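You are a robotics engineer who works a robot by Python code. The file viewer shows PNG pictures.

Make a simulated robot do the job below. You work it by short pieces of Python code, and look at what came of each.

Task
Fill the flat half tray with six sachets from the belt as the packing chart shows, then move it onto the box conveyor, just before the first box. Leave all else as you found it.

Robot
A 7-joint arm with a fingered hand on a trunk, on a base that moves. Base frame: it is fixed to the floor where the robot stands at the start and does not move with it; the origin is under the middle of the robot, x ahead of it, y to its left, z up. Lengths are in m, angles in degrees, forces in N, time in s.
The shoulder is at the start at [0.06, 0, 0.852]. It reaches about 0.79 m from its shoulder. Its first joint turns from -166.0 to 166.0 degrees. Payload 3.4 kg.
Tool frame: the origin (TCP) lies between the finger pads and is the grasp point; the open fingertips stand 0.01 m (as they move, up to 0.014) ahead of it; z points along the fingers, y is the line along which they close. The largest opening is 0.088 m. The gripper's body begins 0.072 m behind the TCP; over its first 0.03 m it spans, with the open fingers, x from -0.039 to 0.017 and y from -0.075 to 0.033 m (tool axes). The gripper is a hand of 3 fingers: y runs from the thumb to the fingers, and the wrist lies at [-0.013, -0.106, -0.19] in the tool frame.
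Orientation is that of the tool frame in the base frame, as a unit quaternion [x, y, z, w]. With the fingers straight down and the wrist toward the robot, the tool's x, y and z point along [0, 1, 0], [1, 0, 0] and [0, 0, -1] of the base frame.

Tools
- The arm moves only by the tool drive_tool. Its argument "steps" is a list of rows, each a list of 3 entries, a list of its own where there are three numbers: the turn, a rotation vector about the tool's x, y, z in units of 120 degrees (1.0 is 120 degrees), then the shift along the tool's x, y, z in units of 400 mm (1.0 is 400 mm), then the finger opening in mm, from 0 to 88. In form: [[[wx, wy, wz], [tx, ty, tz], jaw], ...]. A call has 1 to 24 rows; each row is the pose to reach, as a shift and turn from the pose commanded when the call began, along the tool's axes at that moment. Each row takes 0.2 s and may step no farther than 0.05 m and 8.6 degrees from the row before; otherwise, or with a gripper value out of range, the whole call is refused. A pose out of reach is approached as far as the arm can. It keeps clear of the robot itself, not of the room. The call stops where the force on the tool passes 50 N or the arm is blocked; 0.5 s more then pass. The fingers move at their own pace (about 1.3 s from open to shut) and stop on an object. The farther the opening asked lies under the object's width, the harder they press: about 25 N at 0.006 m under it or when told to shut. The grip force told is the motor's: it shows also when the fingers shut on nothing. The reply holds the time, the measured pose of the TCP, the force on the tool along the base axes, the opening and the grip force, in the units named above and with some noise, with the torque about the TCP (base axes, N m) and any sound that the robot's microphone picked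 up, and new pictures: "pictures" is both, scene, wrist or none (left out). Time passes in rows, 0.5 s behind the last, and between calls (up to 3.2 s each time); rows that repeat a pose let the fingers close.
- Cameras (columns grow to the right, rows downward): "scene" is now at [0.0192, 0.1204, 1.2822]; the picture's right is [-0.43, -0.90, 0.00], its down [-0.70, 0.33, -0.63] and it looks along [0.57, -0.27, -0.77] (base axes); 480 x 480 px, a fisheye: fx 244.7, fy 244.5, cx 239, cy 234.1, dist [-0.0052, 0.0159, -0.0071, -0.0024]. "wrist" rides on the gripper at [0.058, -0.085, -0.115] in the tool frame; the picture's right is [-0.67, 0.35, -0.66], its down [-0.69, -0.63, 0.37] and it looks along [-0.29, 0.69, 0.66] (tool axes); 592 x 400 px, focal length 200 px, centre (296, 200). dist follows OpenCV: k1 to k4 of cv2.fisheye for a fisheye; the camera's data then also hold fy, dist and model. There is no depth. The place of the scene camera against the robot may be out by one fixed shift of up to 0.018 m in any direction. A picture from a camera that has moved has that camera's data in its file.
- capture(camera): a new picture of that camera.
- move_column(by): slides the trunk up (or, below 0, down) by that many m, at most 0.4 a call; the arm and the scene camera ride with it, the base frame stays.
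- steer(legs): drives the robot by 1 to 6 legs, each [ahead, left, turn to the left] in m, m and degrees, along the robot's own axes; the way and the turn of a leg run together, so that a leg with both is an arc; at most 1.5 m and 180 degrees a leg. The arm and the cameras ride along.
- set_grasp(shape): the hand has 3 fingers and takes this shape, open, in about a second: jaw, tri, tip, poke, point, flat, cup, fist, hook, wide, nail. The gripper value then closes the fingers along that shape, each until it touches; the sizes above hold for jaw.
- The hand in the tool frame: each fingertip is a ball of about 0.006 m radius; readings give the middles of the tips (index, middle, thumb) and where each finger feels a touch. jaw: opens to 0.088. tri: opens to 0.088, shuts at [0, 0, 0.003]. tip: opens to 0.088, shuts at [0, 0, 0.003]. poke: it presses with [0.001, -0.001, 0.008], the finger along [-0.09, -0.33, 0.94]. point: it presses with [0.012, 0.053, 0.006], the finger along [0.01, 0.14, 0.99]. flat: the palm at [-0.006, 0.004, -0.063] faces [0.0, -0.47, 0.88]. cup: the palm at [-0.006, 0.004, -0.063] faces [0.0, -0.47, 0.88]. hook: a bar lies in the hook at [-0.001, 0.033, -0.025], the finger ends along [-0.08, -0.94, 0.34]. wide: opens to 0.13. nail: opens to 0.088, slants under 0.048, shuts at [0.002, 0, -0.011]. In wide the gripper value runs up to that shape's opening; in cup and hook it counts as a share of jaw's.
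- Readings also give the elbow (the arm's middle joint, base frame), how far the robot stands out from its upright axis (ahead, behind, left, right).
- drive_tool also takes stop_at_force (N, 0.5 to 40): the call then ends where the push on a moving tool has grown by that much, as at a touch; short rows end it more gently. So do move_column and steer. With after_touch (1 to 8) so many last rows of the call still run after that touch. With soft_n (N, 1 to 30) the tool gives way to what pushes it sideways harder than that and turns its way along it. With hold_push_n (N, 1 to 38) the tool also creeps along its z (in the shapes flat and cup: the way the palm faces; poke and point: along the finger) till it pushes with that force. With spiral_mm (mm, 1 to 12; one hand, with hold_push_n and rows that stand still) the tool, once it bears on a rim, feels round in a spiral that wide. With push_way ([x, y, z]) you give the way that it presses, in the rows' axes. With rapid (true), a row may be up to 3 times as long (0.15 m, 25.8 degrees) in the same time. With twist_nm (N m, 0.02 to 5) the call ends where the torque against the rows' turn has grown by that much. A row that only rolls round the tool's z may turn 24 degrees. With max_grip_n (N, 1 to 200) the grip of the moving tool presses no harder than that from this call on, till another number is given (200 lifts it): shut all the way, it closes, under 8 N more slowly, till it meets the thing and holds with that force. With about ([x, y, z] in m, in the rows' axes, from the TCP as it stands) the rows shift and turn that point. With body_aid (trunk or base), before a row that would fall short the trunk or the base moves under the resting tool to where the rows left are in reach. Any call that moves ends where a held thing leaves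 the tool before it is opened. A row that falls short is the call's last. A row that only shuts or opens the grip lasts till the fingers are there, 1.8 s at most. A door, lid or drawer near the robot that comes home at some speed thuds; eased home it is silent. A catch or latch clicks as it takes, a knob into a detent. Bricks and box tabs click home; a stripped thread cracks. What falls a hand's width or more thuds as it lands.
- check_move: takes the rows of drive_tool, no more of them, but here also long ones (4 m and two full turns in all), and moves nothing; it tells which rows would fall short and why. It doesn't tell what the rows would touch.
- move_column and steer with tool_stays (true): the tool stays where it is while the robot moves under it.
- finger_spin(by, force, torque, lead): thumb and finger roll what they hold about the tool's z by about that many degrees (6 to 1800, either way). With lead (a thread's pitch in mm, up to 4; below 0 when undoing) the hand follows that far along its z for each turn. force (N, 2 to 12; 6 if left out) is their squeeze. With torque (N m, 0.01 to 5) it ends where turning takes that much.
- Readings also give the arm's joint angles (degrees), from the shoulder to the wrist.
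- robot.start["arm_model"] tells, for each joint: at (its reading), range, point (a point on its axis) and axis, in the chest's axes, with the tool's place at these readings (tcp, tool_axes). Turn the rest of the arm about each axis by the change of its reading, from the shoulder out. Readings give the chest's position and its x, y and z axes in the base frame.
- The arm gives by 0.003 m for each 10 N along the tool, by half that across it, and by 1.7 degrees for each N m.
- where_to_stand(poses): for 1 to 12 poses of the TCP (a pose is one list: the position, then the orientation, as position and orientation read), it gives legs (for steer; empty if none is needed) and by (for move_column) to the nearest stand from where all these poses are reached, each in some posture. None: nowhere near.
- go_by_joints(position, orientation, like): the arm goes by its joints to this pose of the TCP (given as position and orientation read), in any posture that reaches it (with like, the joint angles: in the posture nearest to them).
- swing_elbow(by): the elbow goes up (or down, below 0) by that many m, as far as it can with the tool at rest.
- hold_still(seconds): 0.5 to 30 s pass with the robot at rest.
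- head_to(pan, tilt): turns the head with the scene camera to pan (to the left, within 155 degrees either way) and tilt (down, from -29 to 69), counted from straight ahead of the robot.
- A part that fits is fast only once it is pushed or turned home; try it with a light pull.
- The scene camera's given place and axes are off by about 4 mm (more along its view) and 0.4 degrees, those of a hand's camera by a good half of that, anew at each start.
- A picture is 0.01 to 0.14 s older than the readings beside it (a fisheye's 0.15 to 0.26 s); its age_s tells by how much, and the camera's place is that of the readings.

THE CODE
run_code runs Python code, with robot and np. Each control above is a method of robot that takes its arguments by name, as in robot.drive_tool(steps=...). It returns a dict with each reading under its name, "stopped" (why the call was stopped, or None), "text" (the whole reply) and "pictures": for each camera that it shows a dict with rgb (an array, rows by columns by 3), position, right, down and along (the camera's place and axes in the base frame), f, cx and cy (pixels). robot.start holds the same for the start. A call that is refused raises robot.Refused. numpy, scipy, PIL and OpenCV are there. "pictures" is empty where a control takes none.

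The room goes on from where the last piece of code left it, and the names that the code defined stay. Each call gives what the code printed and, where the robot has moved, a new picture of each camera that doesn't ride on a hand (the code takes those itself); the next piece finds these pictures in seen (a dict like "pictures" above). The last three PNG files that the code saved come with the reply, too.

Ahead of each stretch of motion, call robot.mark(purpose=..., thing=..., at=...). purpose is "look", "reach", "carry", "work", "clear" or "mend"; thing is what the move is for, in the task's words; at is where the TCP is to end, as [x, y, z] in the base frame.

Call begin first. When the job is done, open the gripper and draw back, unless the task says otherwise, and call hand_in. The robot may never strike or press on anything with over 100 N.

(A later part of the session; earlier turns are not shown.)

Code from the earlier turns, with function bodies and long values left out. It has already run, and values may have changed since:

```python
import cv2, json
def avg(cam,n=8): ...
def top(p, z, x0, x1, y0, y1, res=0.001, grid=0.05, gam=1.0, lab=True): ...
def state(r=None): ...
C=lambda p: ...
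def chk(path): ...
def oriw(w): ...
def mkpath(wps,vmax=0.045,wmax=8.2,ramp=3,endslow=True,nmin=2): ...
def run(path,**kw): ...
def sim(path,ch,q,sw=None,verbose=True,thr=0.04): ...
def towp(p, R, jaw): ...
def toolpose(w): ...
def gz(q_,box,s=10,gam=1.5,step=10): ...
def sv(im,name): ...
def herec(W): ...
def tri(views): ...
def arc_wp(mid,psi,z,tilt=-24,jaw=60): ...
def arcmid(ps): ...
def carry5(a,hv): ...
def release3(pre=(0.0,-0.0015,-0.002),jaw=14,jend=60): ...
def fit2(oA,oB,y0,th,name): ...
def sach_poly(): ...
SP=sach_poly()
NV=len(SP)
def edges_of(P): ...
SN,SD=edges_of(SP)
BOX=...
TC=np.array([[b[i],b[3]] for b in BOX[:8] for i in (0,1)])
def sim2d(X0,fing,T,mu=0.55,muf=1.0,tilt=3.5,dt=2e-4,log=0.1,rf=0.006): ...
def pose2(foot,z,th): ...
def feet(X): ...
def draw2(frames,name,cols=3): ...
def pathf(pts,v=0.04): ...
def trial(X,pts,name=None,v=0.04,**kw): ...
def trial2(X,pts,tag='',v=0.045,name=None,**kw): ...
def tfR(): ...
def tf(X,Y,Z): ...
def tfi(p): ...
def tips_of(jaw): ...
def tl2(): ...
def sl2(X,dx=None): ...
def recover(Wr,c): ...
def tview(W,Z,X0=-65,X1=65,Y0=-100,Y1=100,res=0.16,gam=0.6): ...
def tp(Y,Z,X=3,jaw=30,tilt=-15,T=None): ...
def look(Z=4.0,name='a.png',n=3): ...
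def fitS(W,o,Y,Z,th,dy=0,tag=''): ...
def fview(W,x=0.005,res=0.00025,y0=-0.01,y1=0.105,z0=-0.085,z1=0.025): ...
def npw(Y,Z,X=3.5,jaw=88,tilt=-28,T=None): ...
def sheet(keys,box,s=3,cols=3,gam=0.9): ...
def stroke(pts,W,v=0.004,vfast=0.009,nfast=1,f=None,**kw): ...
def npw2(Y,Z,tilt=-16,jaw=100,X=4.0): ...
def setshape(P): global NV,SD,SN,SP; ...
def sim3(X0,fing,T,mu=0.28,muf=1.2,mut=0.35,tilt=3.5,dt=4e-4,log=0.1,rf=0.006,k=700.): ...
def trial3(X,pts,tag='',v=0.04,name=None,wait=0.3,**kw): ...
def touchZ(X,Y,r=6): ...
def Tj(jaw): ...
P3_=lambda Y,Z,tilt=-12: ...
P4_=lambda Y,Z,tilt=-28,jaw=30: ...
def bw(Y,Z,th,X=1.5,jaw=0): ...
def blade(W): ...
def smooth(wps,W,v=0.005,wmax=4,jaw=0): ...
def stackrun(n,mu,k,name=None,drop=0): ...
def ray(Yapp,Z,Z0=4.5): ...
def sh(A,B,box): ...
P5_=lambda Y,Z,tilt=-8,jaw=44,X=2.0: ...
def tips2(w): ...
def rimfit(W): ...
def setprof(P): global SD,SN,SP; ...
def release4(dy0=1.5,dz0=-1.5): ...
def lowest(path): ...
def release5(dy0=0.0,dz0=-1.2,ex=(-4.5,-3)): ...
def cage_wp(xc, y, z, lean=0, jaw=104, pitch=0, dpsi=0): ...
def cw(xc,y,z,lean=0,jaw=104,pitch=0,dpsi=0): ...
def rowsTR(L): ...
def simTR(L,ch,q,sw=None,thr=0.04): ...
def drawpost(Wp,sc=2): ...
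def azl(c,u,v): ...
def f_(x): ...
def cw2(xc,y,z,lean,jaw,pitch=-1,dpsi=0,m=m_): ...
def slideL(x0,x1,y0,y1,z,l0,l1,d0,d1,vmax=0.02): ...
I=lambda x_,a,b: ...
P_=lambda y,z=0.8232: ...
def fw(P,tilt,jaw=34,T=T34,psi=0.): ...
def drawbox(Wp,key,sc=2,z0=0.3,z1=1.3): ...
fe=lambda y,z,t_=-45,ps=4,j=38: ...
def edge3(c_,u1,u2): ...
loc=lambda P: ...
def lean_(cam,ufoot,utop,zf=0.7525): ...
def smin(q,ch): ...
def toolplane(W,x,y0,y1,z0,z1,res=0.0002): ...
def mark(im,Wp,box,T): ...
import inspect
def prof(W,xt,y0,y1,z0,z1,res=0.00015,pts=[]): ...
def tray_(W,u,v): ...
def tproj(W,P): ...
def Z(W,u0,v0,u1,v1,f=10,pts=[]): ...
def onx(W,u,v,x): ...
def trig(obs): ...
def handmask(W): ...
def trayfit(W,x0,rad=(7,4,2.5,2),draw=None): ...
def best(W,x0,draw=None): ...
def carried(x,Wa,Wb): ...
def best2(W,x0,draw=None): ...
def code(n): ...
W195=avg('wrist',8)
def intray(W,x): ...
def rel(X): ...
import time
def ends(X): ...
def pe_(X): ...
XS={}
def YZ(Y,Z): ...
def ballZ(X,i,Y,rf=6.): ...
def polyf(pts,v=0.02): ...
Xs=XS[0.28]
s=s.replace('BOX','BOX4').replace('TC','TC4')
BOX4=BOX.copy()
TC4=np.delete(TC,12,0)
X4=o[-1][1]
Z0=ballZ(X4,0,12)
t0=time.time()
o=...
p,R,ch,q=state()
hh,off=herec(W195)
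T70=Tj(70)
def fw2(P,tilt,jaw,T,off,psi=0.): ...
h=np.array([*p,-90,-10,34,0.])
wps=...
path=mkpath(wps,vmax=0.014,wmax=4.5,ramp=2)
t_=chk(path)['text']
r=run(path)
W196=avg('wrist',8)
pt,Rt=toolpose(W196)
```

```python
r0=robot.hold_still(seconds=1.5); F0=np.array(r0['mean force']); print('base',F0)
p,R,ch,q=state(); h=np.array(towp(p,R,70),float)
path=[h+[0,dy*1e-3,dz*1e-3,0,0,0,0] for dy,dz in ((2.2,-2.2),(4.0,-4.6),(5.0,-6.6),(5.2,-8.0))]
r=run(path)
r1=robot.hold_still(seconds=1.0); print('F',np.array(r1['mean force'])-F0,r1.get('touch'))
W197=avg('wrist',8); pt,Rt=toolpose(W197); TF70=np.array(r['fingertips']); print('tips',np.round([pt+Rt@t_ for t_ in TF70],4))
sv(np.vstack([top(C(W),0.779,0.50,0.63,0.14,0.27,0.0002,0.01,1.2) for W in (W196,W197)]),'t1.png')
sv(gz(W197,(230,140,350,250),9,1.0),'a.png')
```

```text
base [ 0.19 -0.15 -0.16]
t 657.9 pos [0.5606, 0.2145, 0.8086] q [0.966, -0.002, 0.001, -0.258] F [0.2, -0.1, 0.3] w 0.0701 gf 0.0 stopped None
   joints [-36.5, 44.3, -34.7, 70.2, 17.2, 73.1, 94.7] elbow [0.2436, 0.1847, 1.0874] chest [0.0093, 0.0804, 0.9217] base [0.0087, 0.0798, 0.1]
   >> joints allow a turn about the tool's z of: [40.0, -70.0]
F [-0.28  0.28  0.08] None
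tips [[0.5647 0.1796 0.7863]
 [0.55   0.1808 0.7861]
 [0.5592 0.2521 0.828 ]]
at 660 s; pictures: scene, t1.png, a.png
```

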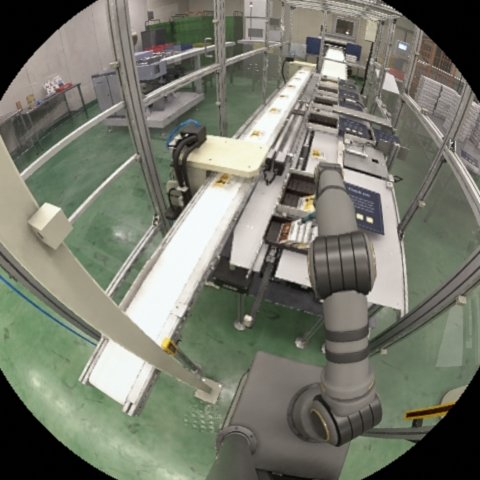

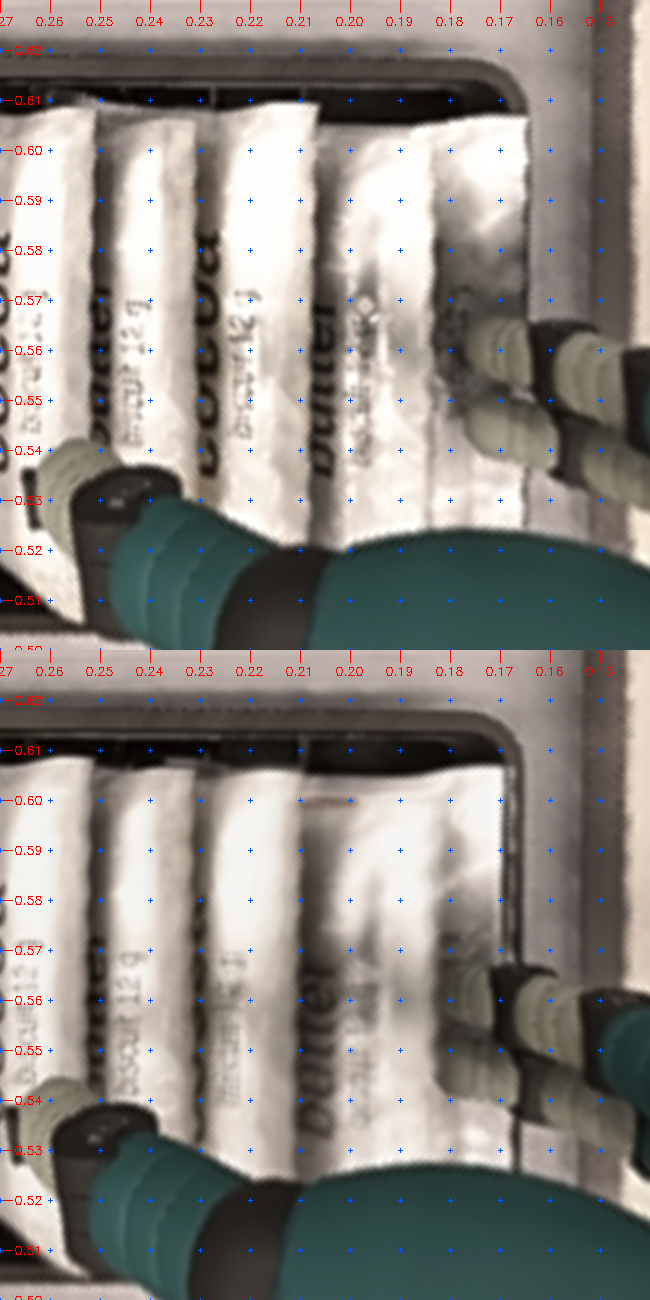

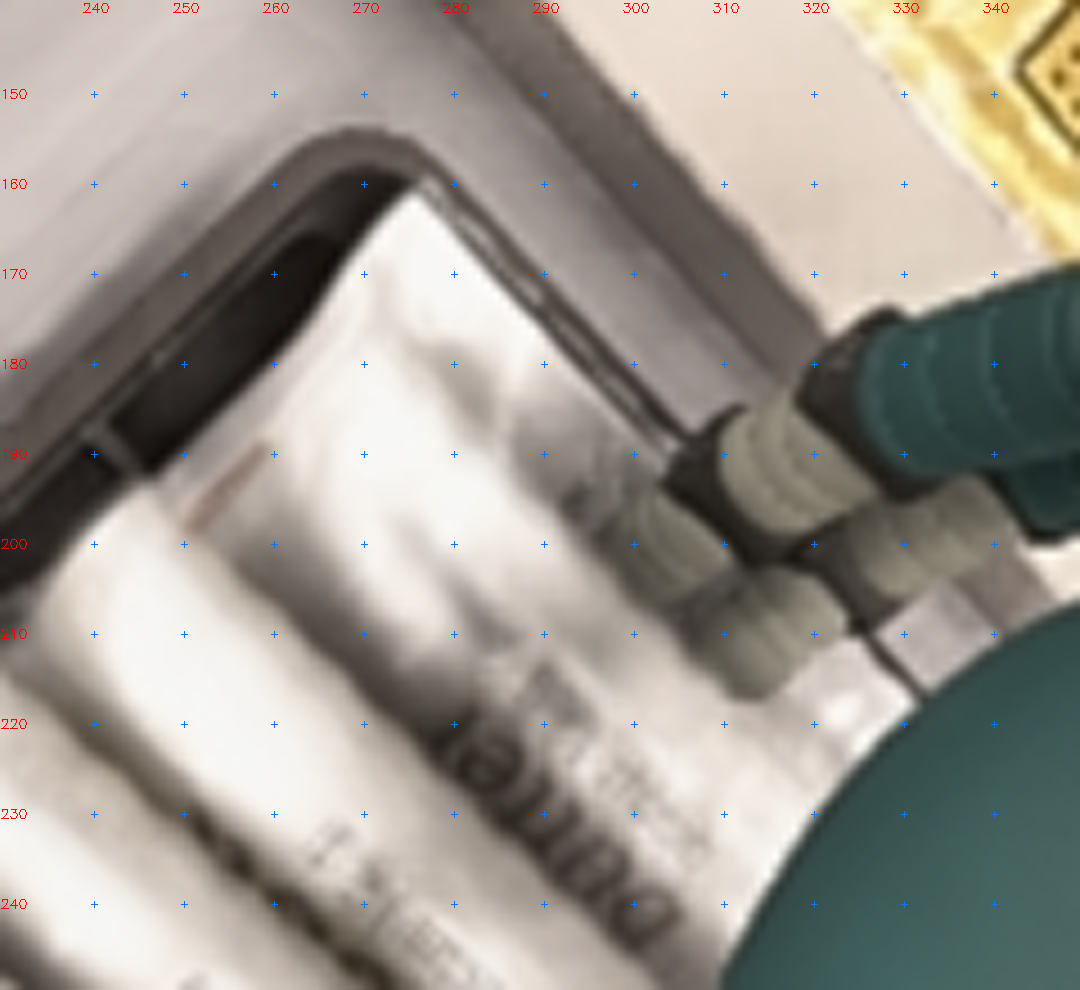

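```python
W198=avg('wrist',8)
sv(np.vstack([top(C(W),0.779,0.49,0.64,0.14,0.36,0.0002,0.01,1.0) for W in (W196,W198)]),'t1.png')
sv(gz(W198,(150,130,350,330),6,0.8),'a.png')
S198=avg('scene',8)
sv(cv2.resize(S198['rgb'][195:295,255:385],None,fx=8,fy=8,interpolation=cv2.INTER_CUBIC),'s.png')
```

```text
at 662 s; pictures: t1.png, a.png, s.png
```

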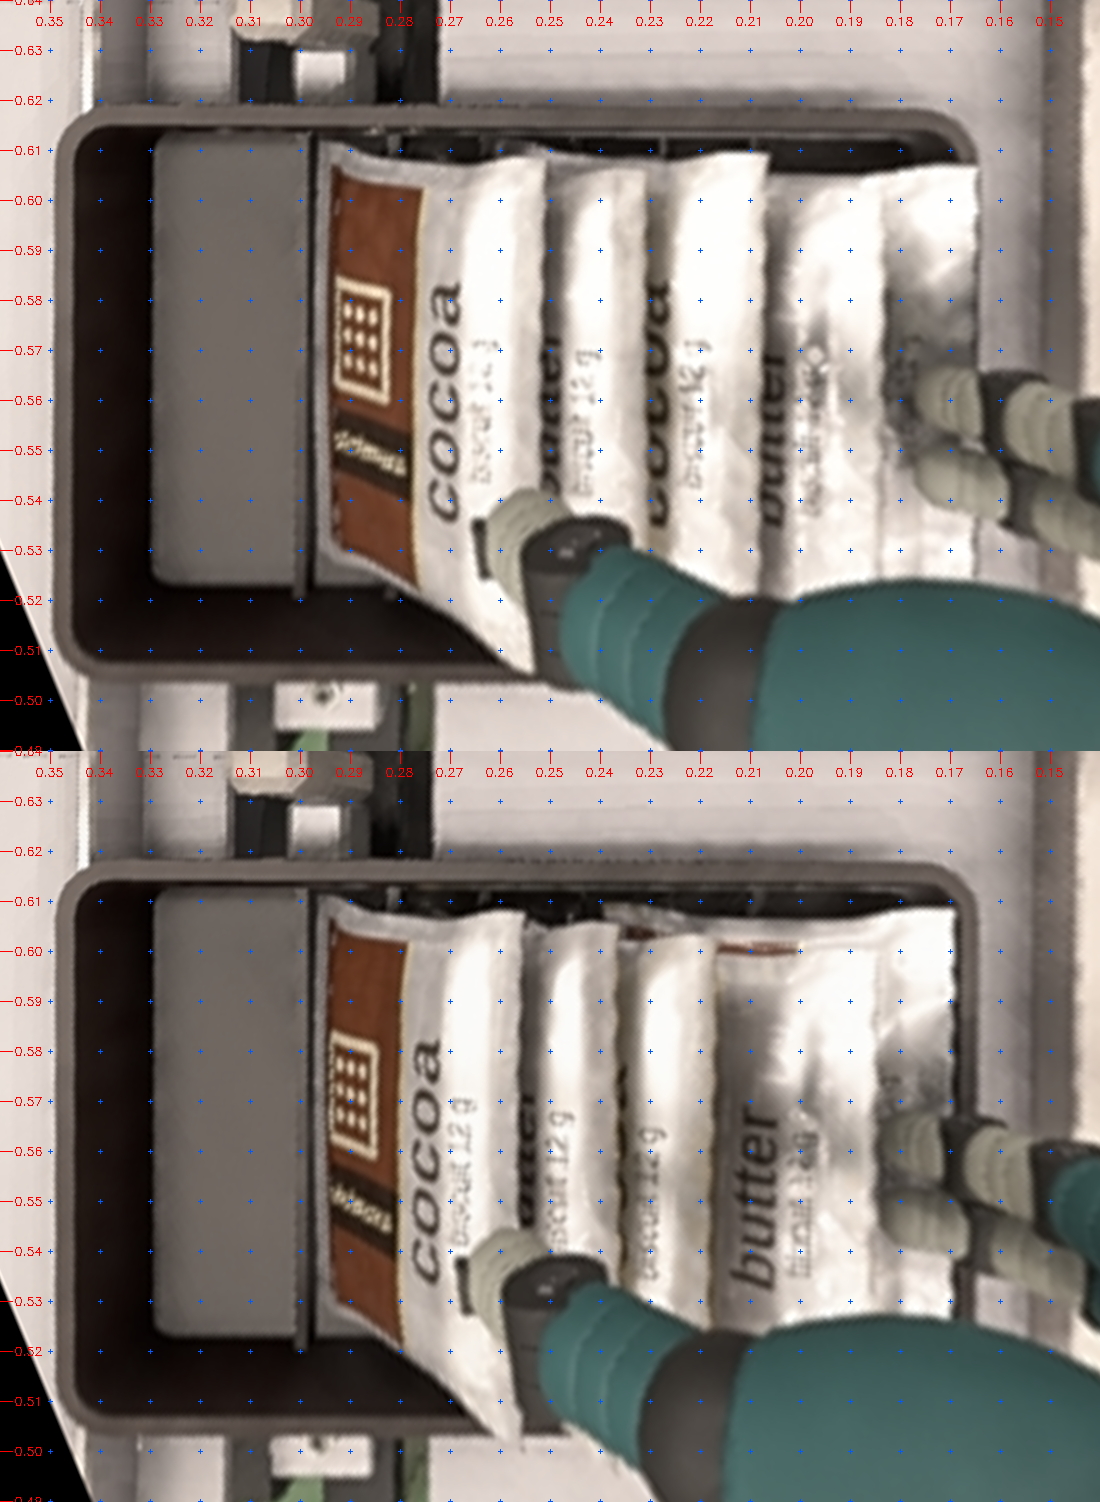

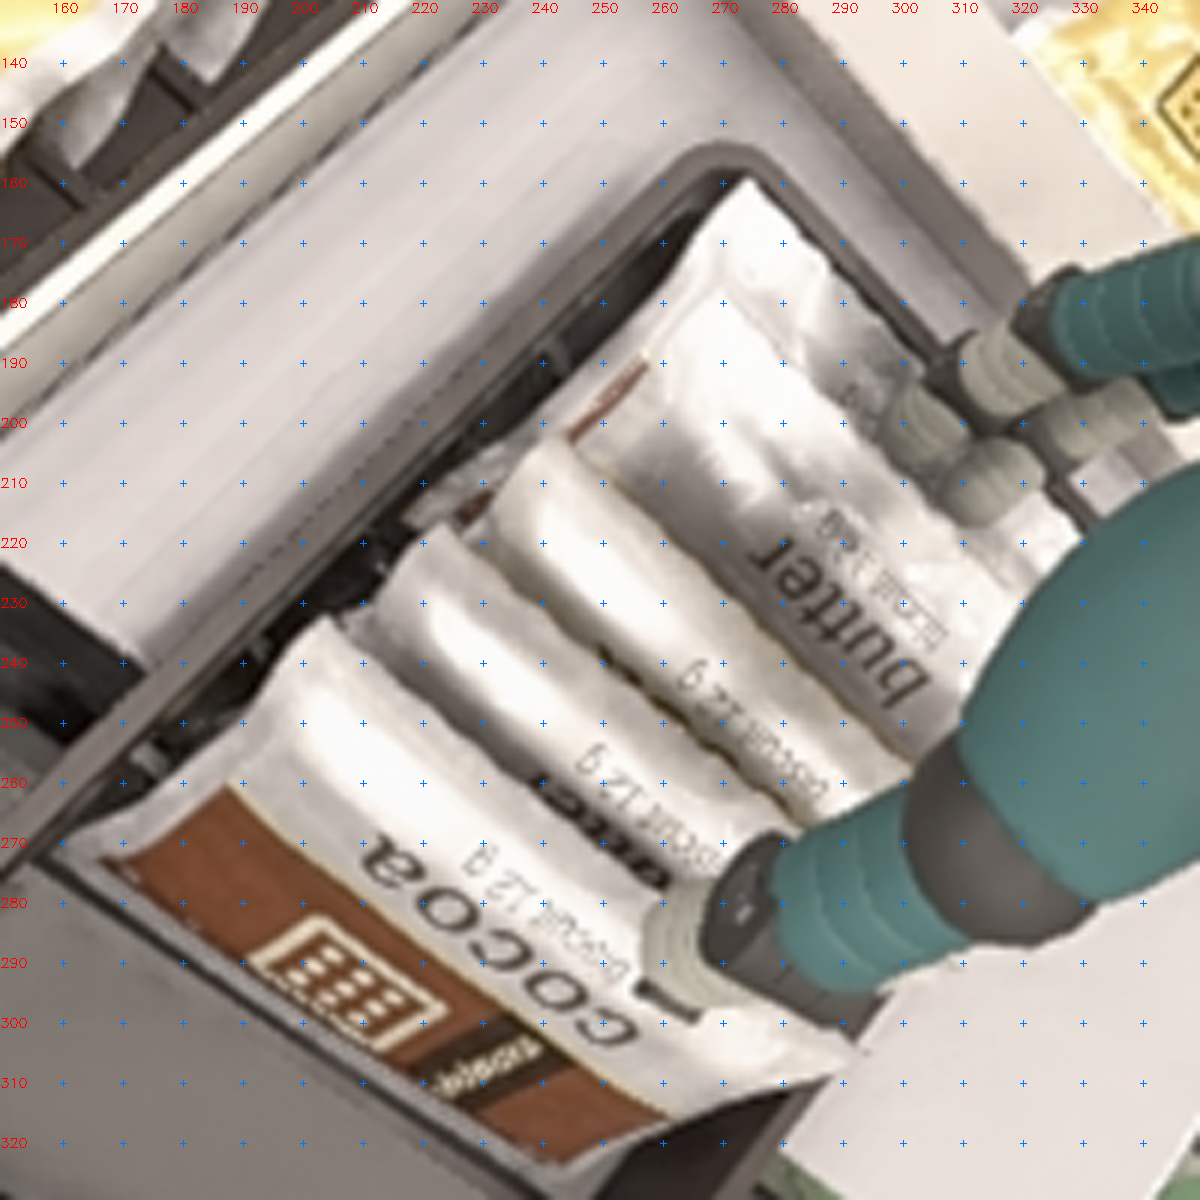

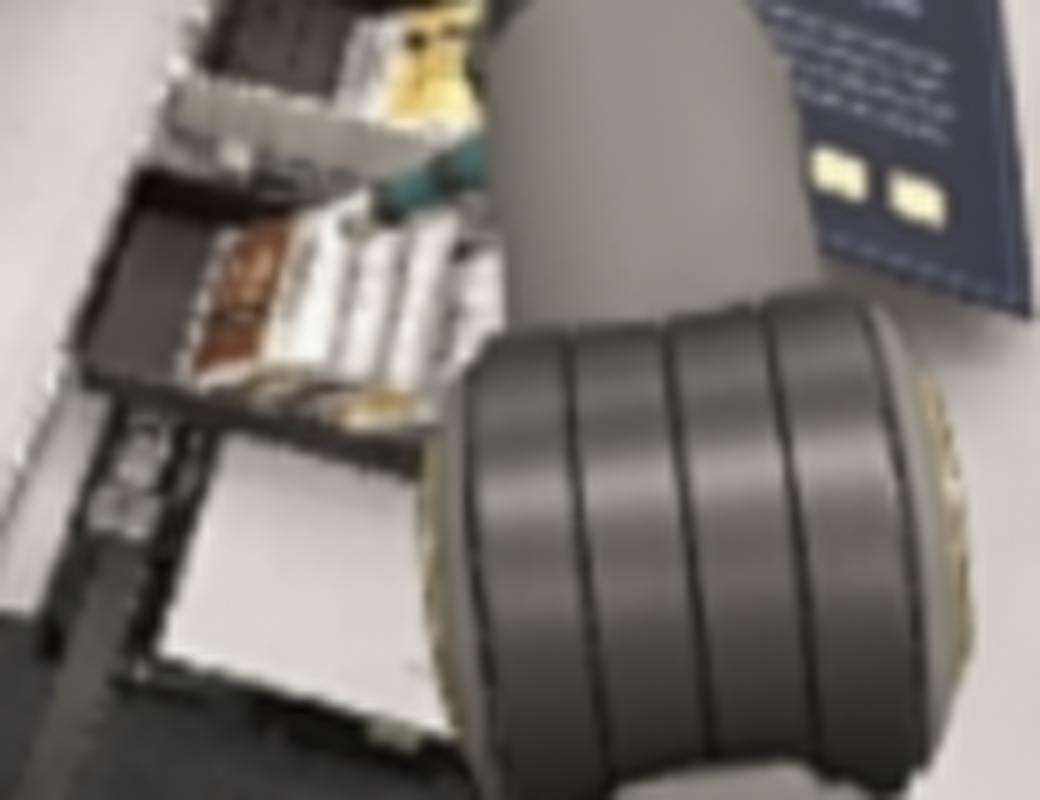

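```python
p,R,ch,q=state(); h=np.array(towp(p,R,70),float)
robot.mark(purpose='look',thing='sachets in the half tray',at=[0.556,0.165,0.835])
wps=[h,h+[0,-0.004,0.003,0,0,0,0],h+[0,-0.012,0.014,0,2,-8,0],[0.556,0.165,0.835,-90,-18,30,0]]
path=mkpath(wps,vmax=0.014,wmax=4,ramp=3); sim(path,ch,q,thr=0.02)
r=run(path)
W199=avg('wrist',8); print(C(W199)['position'],herec(W199)[1])
sv(top(C(W199),0.779,0.48,0.64,0.14,0.36,0.0002,0.01,1.0),'t1.png')
sv(gz(W199,(60,160,330,400),5,0.8),'a.png')
S199=avg('scene',8)
sv(cv2.resize(S199['rgb'][195:295,255:385],None,fx=8,fy=8,interpolation=cv2.INTER_CUBIC),'s.png')
```

```text
rows 7 bad 0 qend [-40.  43. -40.  71.   7.  77.  95.] qmin [-40.  43. -40.  69.   7.  73.  94.] qmax [-36.  44. -35.  71.  17.  77.  95.] maxstep [1. 1. 1. 1. 2. 2. 0.] elbow [0.23 0.19 1.1 ]
  near: {'tray': (0.003, 'tip'), 'stack': (-0.006, 'tip')}
t 663.9 pos [0.5562, 0.1647, 0.8359] q [0.988, 0.001, 0.0, -0.156] F [0.0, 0.6, 0.4] w 0.0329 gf 3.6 stopped None
   joints [-39.5, 43.0, -40.1, 70.2, 7.3, 76.9, 95.2] elbow [0.2331, 0.1883, 1.0955] chest [0.0093, 0.0804, 0.9217] base [0.0087, 0.0798, 0.1]
   >> joints allow a turn about the tool's z of: [40.0, -80.0]
[0.6182 0.2129 0.975 ] [-0.0015  0.     -0.    ]
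at 664 s; pictures: scene, t1.png, a.png, s.png
```

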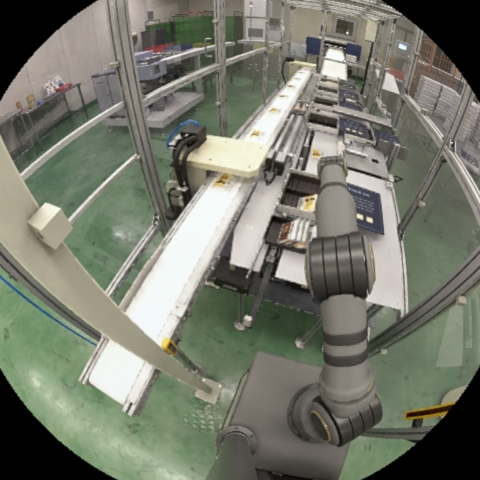

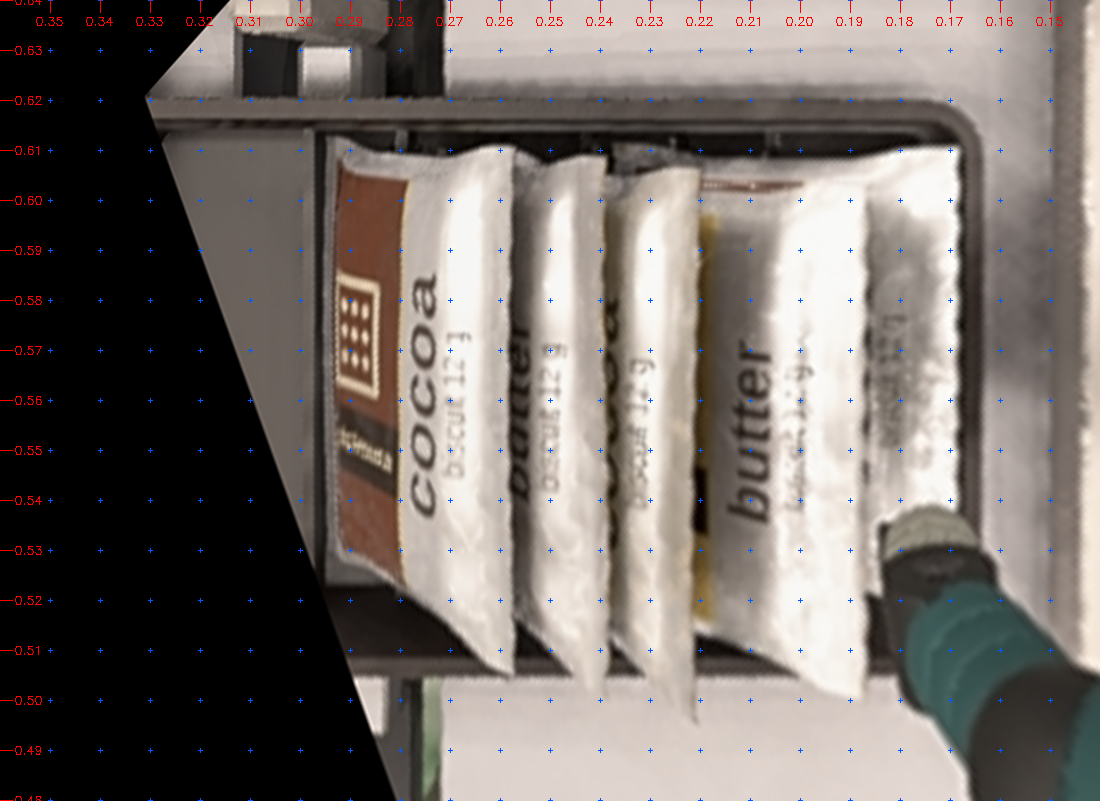

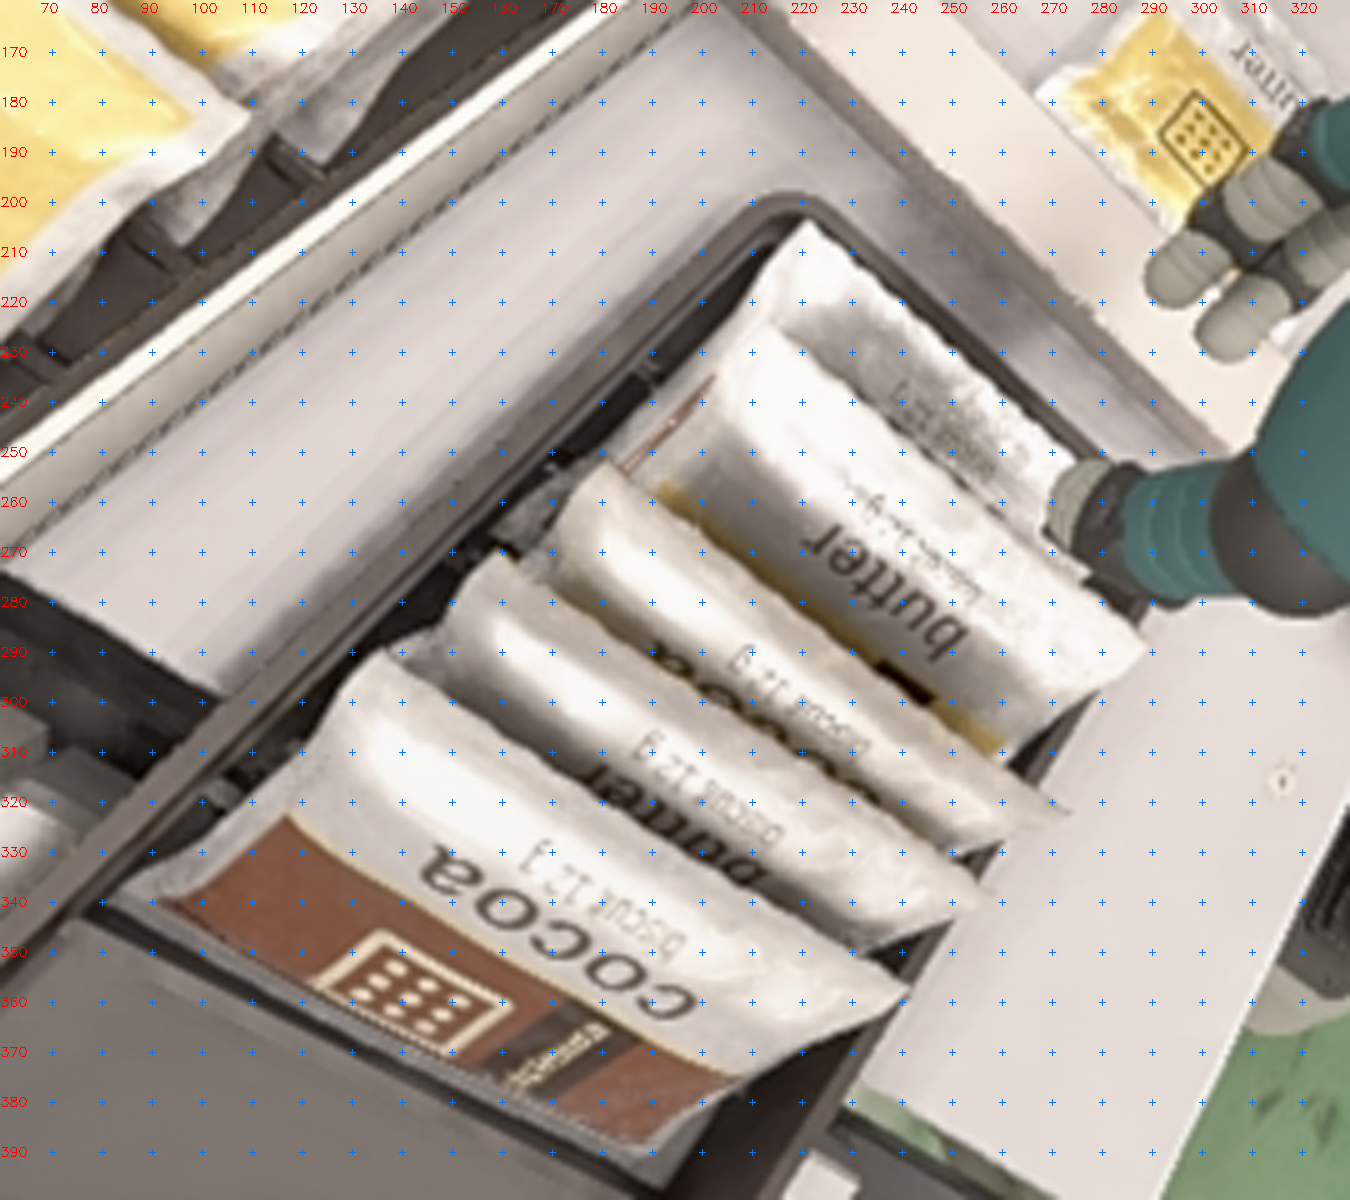

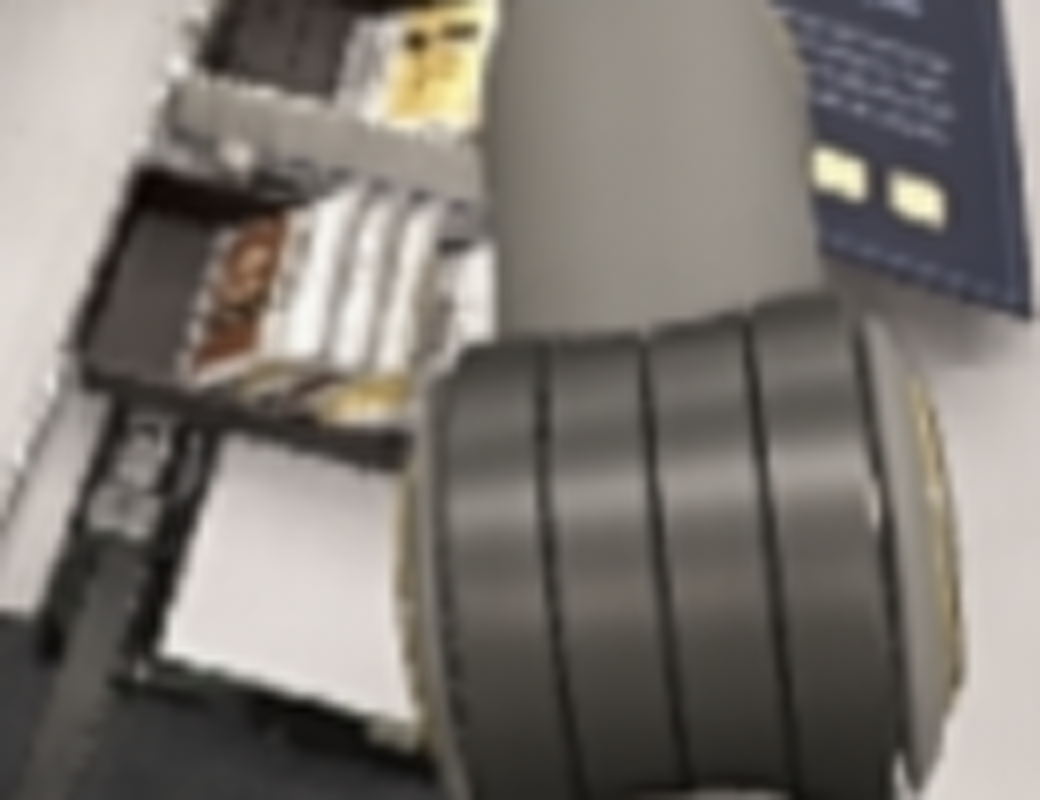

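```python
def sim5(X0,balls,T,mu=0.28,muf=1.0,dt=3e-4,log=0.1,k=700.,kb=(1200.,600.),BX=None,TCx=None):
    # balls(t) -> list of (y,z,angle); tray fixed
    BX=BOX4 if BX is None else BX; TCx=TC4 if TCx is None else TCx
    X=np.array(X0,float); n=len(X); V=np.zeros_like(X); m=0.012; I=m*0.072**2/14; c=2.0; g=np.array([0,-9.81]); out=[]; rf=0.006
    B0=np.array(balls(0),float); nb=len(B0)
    s1=np.zeros((n,NV,len(BX))); s2=np.zeros((n,len(TCx))); s3=np.zeros((n,NV,n)); s4=np.zeros((nb,n))
    def law(d,vn,vt,s,mu_,k=k):
        act=d>0; fn=np.where(act,np.maximum(k*d-c*vn,0),0); s=np.where(act,s+vt*dt,0)
        s=np.clip(s,-mu_*fn/k,mu_*fn/k); ft=np.clip(-k*s-c*vt*act,-mu_*fn,mu_*fn); return fn,ft,s
    cr=lambda a,b:a[...,0]*b[...,1]-a[...,1]*b[...,0]; pe=lambda a:np.stack([-a[...,1],a[...,0]],-1)
    BN=np.array([[-1,0],[1,0],[0,1.]]); Facc=np.zeros(2); nl=int(log/dt); eye=np.eye(n,dtype=bool)[:,None,:]; ar=np.arange(n)
    for it in range(int(T/dt)):
        ca,sa=np.cos(X[:,2]),np.sin(X[:,2]); Rm=np.stack([np.c_[ca,-sa],np.c_[sa,ca]],1)
        rv=SP@Rm.transpose(0,2,1); P=rv+X[:,None,:2]; PV=V[:,None,:2]+V[:,None,2:]*pe(rv); Nw=SN@Rm.transpose(0,2,1)
        F=np.tile(m*g,(n,1)); Tq=np.zeros(n)
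        D=np.stack([P[:,:,None,0]-BX[:,0],BX[:,1]-P[:,:,None,0],BX[:,3]-P[:,:,None,1]],-1); j=D.argmin(-1); d=D.min(-1); nn=BN[j]; tt=pe(nn)
        fn,ft,s1=law(d,(PV[:,:,None]*nn).sum(-1),(PV[:,:,None]*tt).sum(-1),s1,mu); f=(fn[...,None]*nn+ft[...,None]*tt).sum(2); F+=f.sum(1); Tq+=cr(rv,f).sum(1)
        r2=TCx[None]-X[:,None,:2]; D=SD-r2@Nw.transpose(0,2,1); j=D.argmin(-1); d=D.min(-1); nn=-np.take_along_axis(Nw,j[...,None],1); tt=pe(nn); v=V[:,None,:2]+V[:,None,2:]*pe(r2)
        fn,ft,s2=law(d,(v*nn).sum(-1),(v*tt).sum(-1),s2,mu); f=fn[...,None]*nn+ft[...,None]*tt; F+=f.sum(1); Tq+=cr(r2,f).sum(1)
        if n>1:
            r3=P[:,:,None,:]-X[None,None,:,:2]; D=SD-np.einsum('avbi,bei->avbe',r3,Nw); j=D.argmin(-1); d=np.where(eye,-1,D.min(-1)); nn=Nw[ar[None,None],j]; tt=pe(nn)
            v=PV[:,:,None]-(V[None,None,:,:2]+V[None,None,:,2:]*pe(r3)); fn,ft,s3=law(d,(v*nn).sum(-1),(v*tt).sum(-1),s3,mu); f=fn[...,None]*nn+ft[...,None]*tt
            F+=f.sum((1,2))-f.sum((0,1)); Tq+=cr(rv,f.sum(2)).sum(1)-cr(r3,f).sum((0,1))
        B=np.array(balls(it*dt),float); BV=(B-B0)/dt; B0=B; E=np.roll(P,-1,1)-P
        for b in range(nb):
            fp=B[b,:2]; t_=np.clip(((fp-P)*E).sum(-1)/(E*E).sum(-1),0,1); Q=P+t_[...,None]*E; dd=np.linalg.norm(Q-fp,axis=-1); j=dd.argmin(1); Qc=Q[ar,j]; dm=dd.min(1)
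            nn=(Qc-fp)/dm[:,None]; tt=pe(nn); r4=Qc-X[:,:2]; v=V[:,:2]+V[:,2:]*pe(r4)-BV[b,:2]-BV[b,2]*pe(Qc-fp)
            fn,ft,s4[b]=law(rf-dm,(v*nn).sum(-1),(v*tt).sum(-1),s4[b],muf,kb[b]); f=fn[:,None]*nn+ft[:,None]*tt; F+=f; Tq+=cr(r4,f)
            if b==0: Facc+=f.sum(0)
        V[:,:2]+=F/m*dt; V[:,2]+=Tq/I*dt; X+=V*dt
        if (it+1)%nl==0: out.append((it*dt,X.copy(),B.copy(),Facc/nl)); Facc=np.zeros(2)
    return out
def draw5(frames,name,cols=4):
    ims=[]
    for t,X,B,F in frames:
        im=np.full((215,440,3),255,np.uint8); T_=lambda P:np.round(np.c_[230-P[:,0]*2200,200-P[:,1]*2200]*8).astype(np.int32)
        for b in BOX[:8]: cv2.polylines(im,[T_(np.array([[b[0],0],[b[0],b[3]],[min(b[1],0.091),b[3]],[min(b[1],0.091),0]]))],True,(0,0,0),1,cv2.LINE_AA,3)
        cv2.line(im,(20,200),(435,200),(0,0,0),1)
        for i,x in enumerate(X):
            Rm=np.array([[np.cos(x[2]),-np.sin(x[2])],[np.sin(x[2]),np.cos(x[2])]]); cv2.polylines(im,[T_(SP@Rm.T+x[:2])],True,[(140,70,20),(220,170,0)][i%2],1,cv2.LINE_AA,3)
        for b in B: cv2.circle(im,tuple(int(a) for a in T_(b[None,:2])[0]),int(13.2*8),(0,120,120),1,cv2.LINE_AA,3)
        cv2.putText(im,'t %.1f F %.2f %.2f'%(t,*F),(5,12),0,0.4,(255,0,0),1); ims.append(im)
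    while len(ims)%cols: ims.append(np.full_like(ims[0],255))
    sv(np.vstack([np.hstack(ims[i:i+cols]) for i in range(0,len(ims),cols)]),name)
def handf(K,dtr=0.1):
    # K rows: Y,Z of finger balls, tilt, jaw
    K=np.array(K,float); ts=np.arange(len(K))*dtr
    def f(t):
        Y,Z,tl,j=[np.interp(t,ts,K[:,i]) for i in range(4)]; a=np.radians(-tl); d=j+13
        return [(*YZ(Y,Z),a),(*YZ(Y+d*np.cos(a),Z+d*np.sin(a)),a)]
    return f,ts[-1]
Xa=np.array([pose2(7.5,1,53),pose2(27.9,1,48),pose2(48.3,1,44.5)])
xa=Xa[0]; sup=xa[:2]+np.array([[np.cos(xa[2]),-np.sin(xa[2])],[np.sin(xa[2]),np.cos(xa[2])]])@[-0.002,-0.0056]
TC5=np.vstack([TC4,sup])
o=sim5(Xa,lambda t:[(0,0.2,0)],0.4,TCx=TC5); Xa=o[-1][1]; print(pe_(Xa))
def arcK(foot,th0,b0,t0=12,t1=-14,pre=0.8,th1=72,n=8,dY=0,dZ=0):
    K=[]
    def P(th,beta,pre):
        a=np.radians(th); ax=np.array([-np.cos(a),np.sin(a)]); nu=np.array([np.sin(a),np.cos(a)]); b=np.radians(beta)
        return np.array(foot)+ax*(72+(6.3-pre)*np.cos(b))-nu*(6.3-pre)*np.sin(b)+[dY,dZ]
    K.append([*P(th0+2,b0,-5),t0,44]); K.append([*P(th0,b0,-1),t0,44]); K.append([*P(th0,b0,pre),t0,44])
    for i in range(1,n+1):
        s=i/n; th=th0+(th1-th0)*s; tl=t0+(t1-t0)*s
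        K.append([*P(th,min(80,b0+th-th0+t0-tl),pre),tl,44-14*s])
    a=np.radians(76); ax=np.array([-np.cos(a),np.sin(a)]); nu=np.array([np.sin(a),np.cos(a)])
    for L,w in ((70,7.5),(65,9),(59,10),(53,11)): K.append([*(np.array(foot)+ax*L-nu*w+[dY,dZ]),t1,30])
    return K
for muf,dY,dZ in ((1.0,0,0),(0.6,0,0),(1.0,1.5,-1),(1.0,-1,1)):
    K=arcK((136,2.6),44,0,dY=dY,dZ=dZ,pre=1.5); f,T=handf(K); o=sim5(Xa,f,T+0.25,muf=muf,TCx=TC5)
    print(muf,dY,dZ,'Fmax',round(max(np.linalg.norm(a[3]) for a in o),2),pe_(o[-1][1]))
    if dY==0 and muf==1: draw5(o,'a.png'); print(np.round(K,1))
```

```text
[((95.7, 2.3), (51.9, 59.5)), ((116.1, 2.3), (66.6, 54.6)), ((136.6, 2.4), (83.1, 50.6))]
1.0 0 0 Fmax 1.46 [((95.7, 2.3), (52.0, 59.5)), ((116.1, 2.3), (66.7, 54.7)), ((119.9, 2.5), (182.7, 37.8))]
[[ 78.1  62.5  12.   44. ]
 [ 79.   57.7  12.   44. ]
 [ 80.8  55.9  12.   44. ]
 [ 83.7  58.8   8.8  42.2]
 [ 86.9  61.5   5.5  40.5]
 [ 90.2  63.9   2.2  38.8]
 [ 93.7  66.1  -1.   37. ]
 [ 97.4  68.1  -4.2  35.2]
 [101.2  69.8  -7.5  33.5]
 [105.1  71.3 -10.8  31.8]
 [109.2  72.6 -14.   30. ]
 [111.8  68.7 -14.   30. ]
 [111.5  63.5 -14.   30. ]
 [112.   57.4 -14.   30. ]
 [112.5  51.4 -14.   30. ]]
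0.6 0 0 Fmax 1.29 [((95.7, 2.3), (52.0, 59.5)), ((116.1, 2.3), (66.7, 54.7)), ((119.9, 2.6), (182.7, 37.8))]
1.0 1.5 -1 Fmax 2.38 [((95.7, 2.3), (52.0, 59.5)), ((116.1, 2.3), (66.7, 54.7)), ((119.9, 2.5), (182.7, 37.7))]
1.0 -1 1 Fmax 0.0 [((95.7, 2.3), (51.9, 59.5)), ((116.1, 2.3), (66.6, 54.6)), ((136.6, 2.4), (83.1, 50.6))]
at 664 s; pictures: a.png
```

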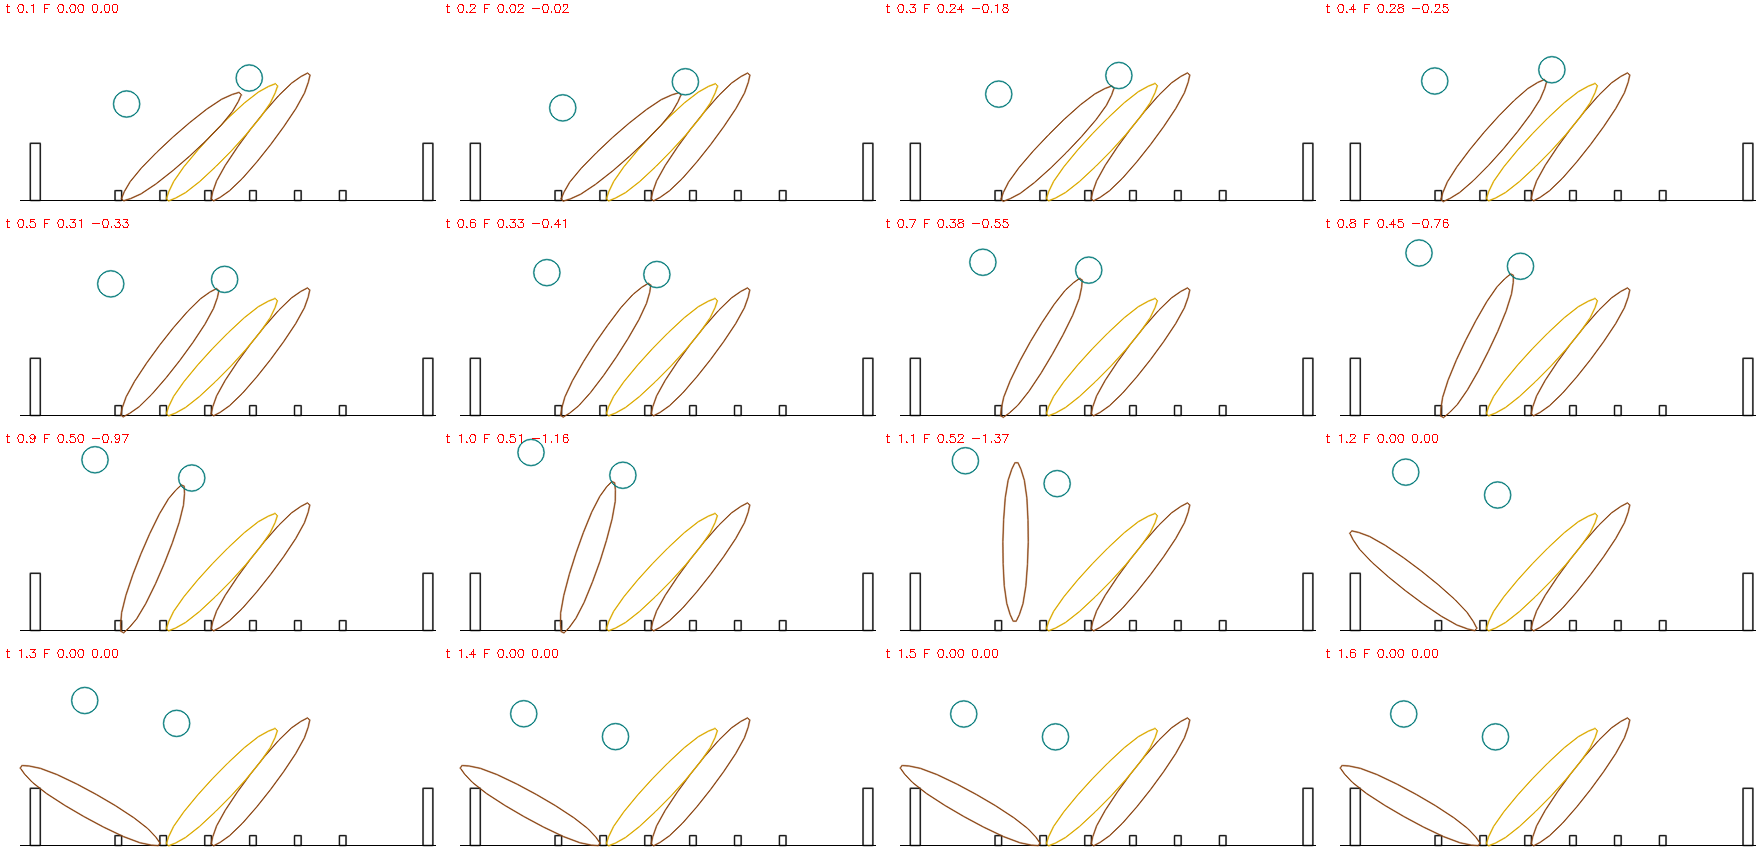

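```python
print(state())
W200=avg('wrist',4); S200=avg('scene',4)
print(type(W200), W200.keys() if isinstance(W200,dict) else None)
from PIL import Image
sv(np.array(Image.fromarray(W200['rgb'].astype(np.uint8)).resize((1184,800),Image.LANCZOS)),'w200.png')
sv(np.array(Image.fromarray(S200['rgb'].astype(np.uint8)).resize((960,960),Image.LANCZOS)),'s200.png')
```

```text
(array([0.5562, 0.1647, 0.8359]), array([[ 1.    ,  0.002 , -0.0003],
       [ 0.002 , -0.9513,  0.3081],
       [ 0.0003, -0.3081, -0.9514]]), (0.0093, 0.0804, 0.9217, np.float64(-0.17761634752764668)), array([-39.5,  43. , -40.1,  70.2,   7.3,  76.9,  95.2]))
<class 'dict'> dict_keys(['position', 'right', 'down', 'along', 'f', 'cx', 'cy', 'age_s', 'rgb'])
at 664 s; pictures: w200.png, s200.png
```

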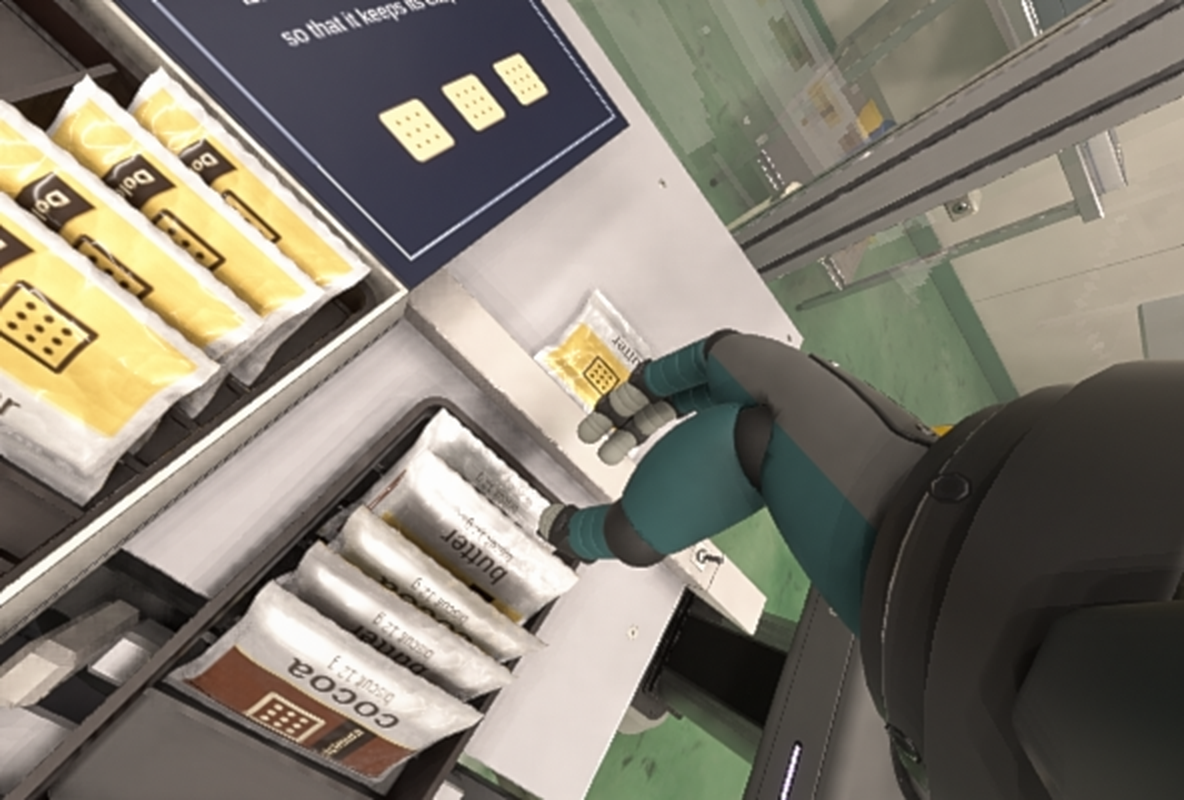

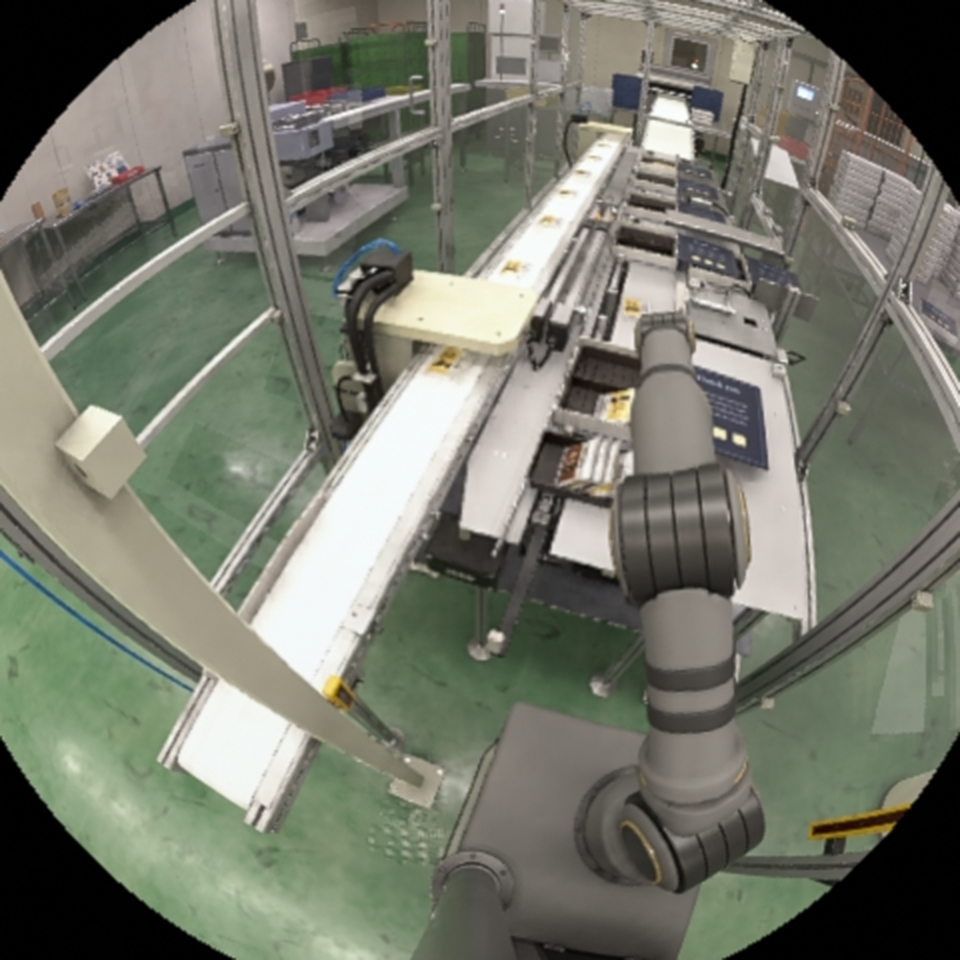

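```python
import inspect
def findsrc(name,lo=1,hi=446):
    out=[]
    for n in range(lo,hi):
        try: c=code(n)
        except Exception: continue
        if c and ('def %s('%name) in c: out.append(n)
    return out
for nm in ['sim5','handf','arcK','draw5','pose2','pe_','Tj','fw2','fit_hand','bw','release5','pinch_target','pinch','foot_wp','rim_wp','mkpath','run','shut','YZ','best2','herec','sim','chk']:
    print(nm,findsrc(nm))
```

```text
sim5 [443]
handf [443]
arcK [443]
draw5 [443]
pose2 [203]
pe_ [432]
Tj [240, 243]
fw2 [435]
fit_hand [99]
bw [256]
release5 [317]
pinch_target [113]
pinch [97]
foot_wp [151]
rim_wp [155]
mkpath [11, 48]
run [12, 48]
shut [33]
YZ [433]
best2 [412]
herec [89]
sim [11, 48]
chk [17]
at 664 s; pictures: none, as the robot has not moved
```

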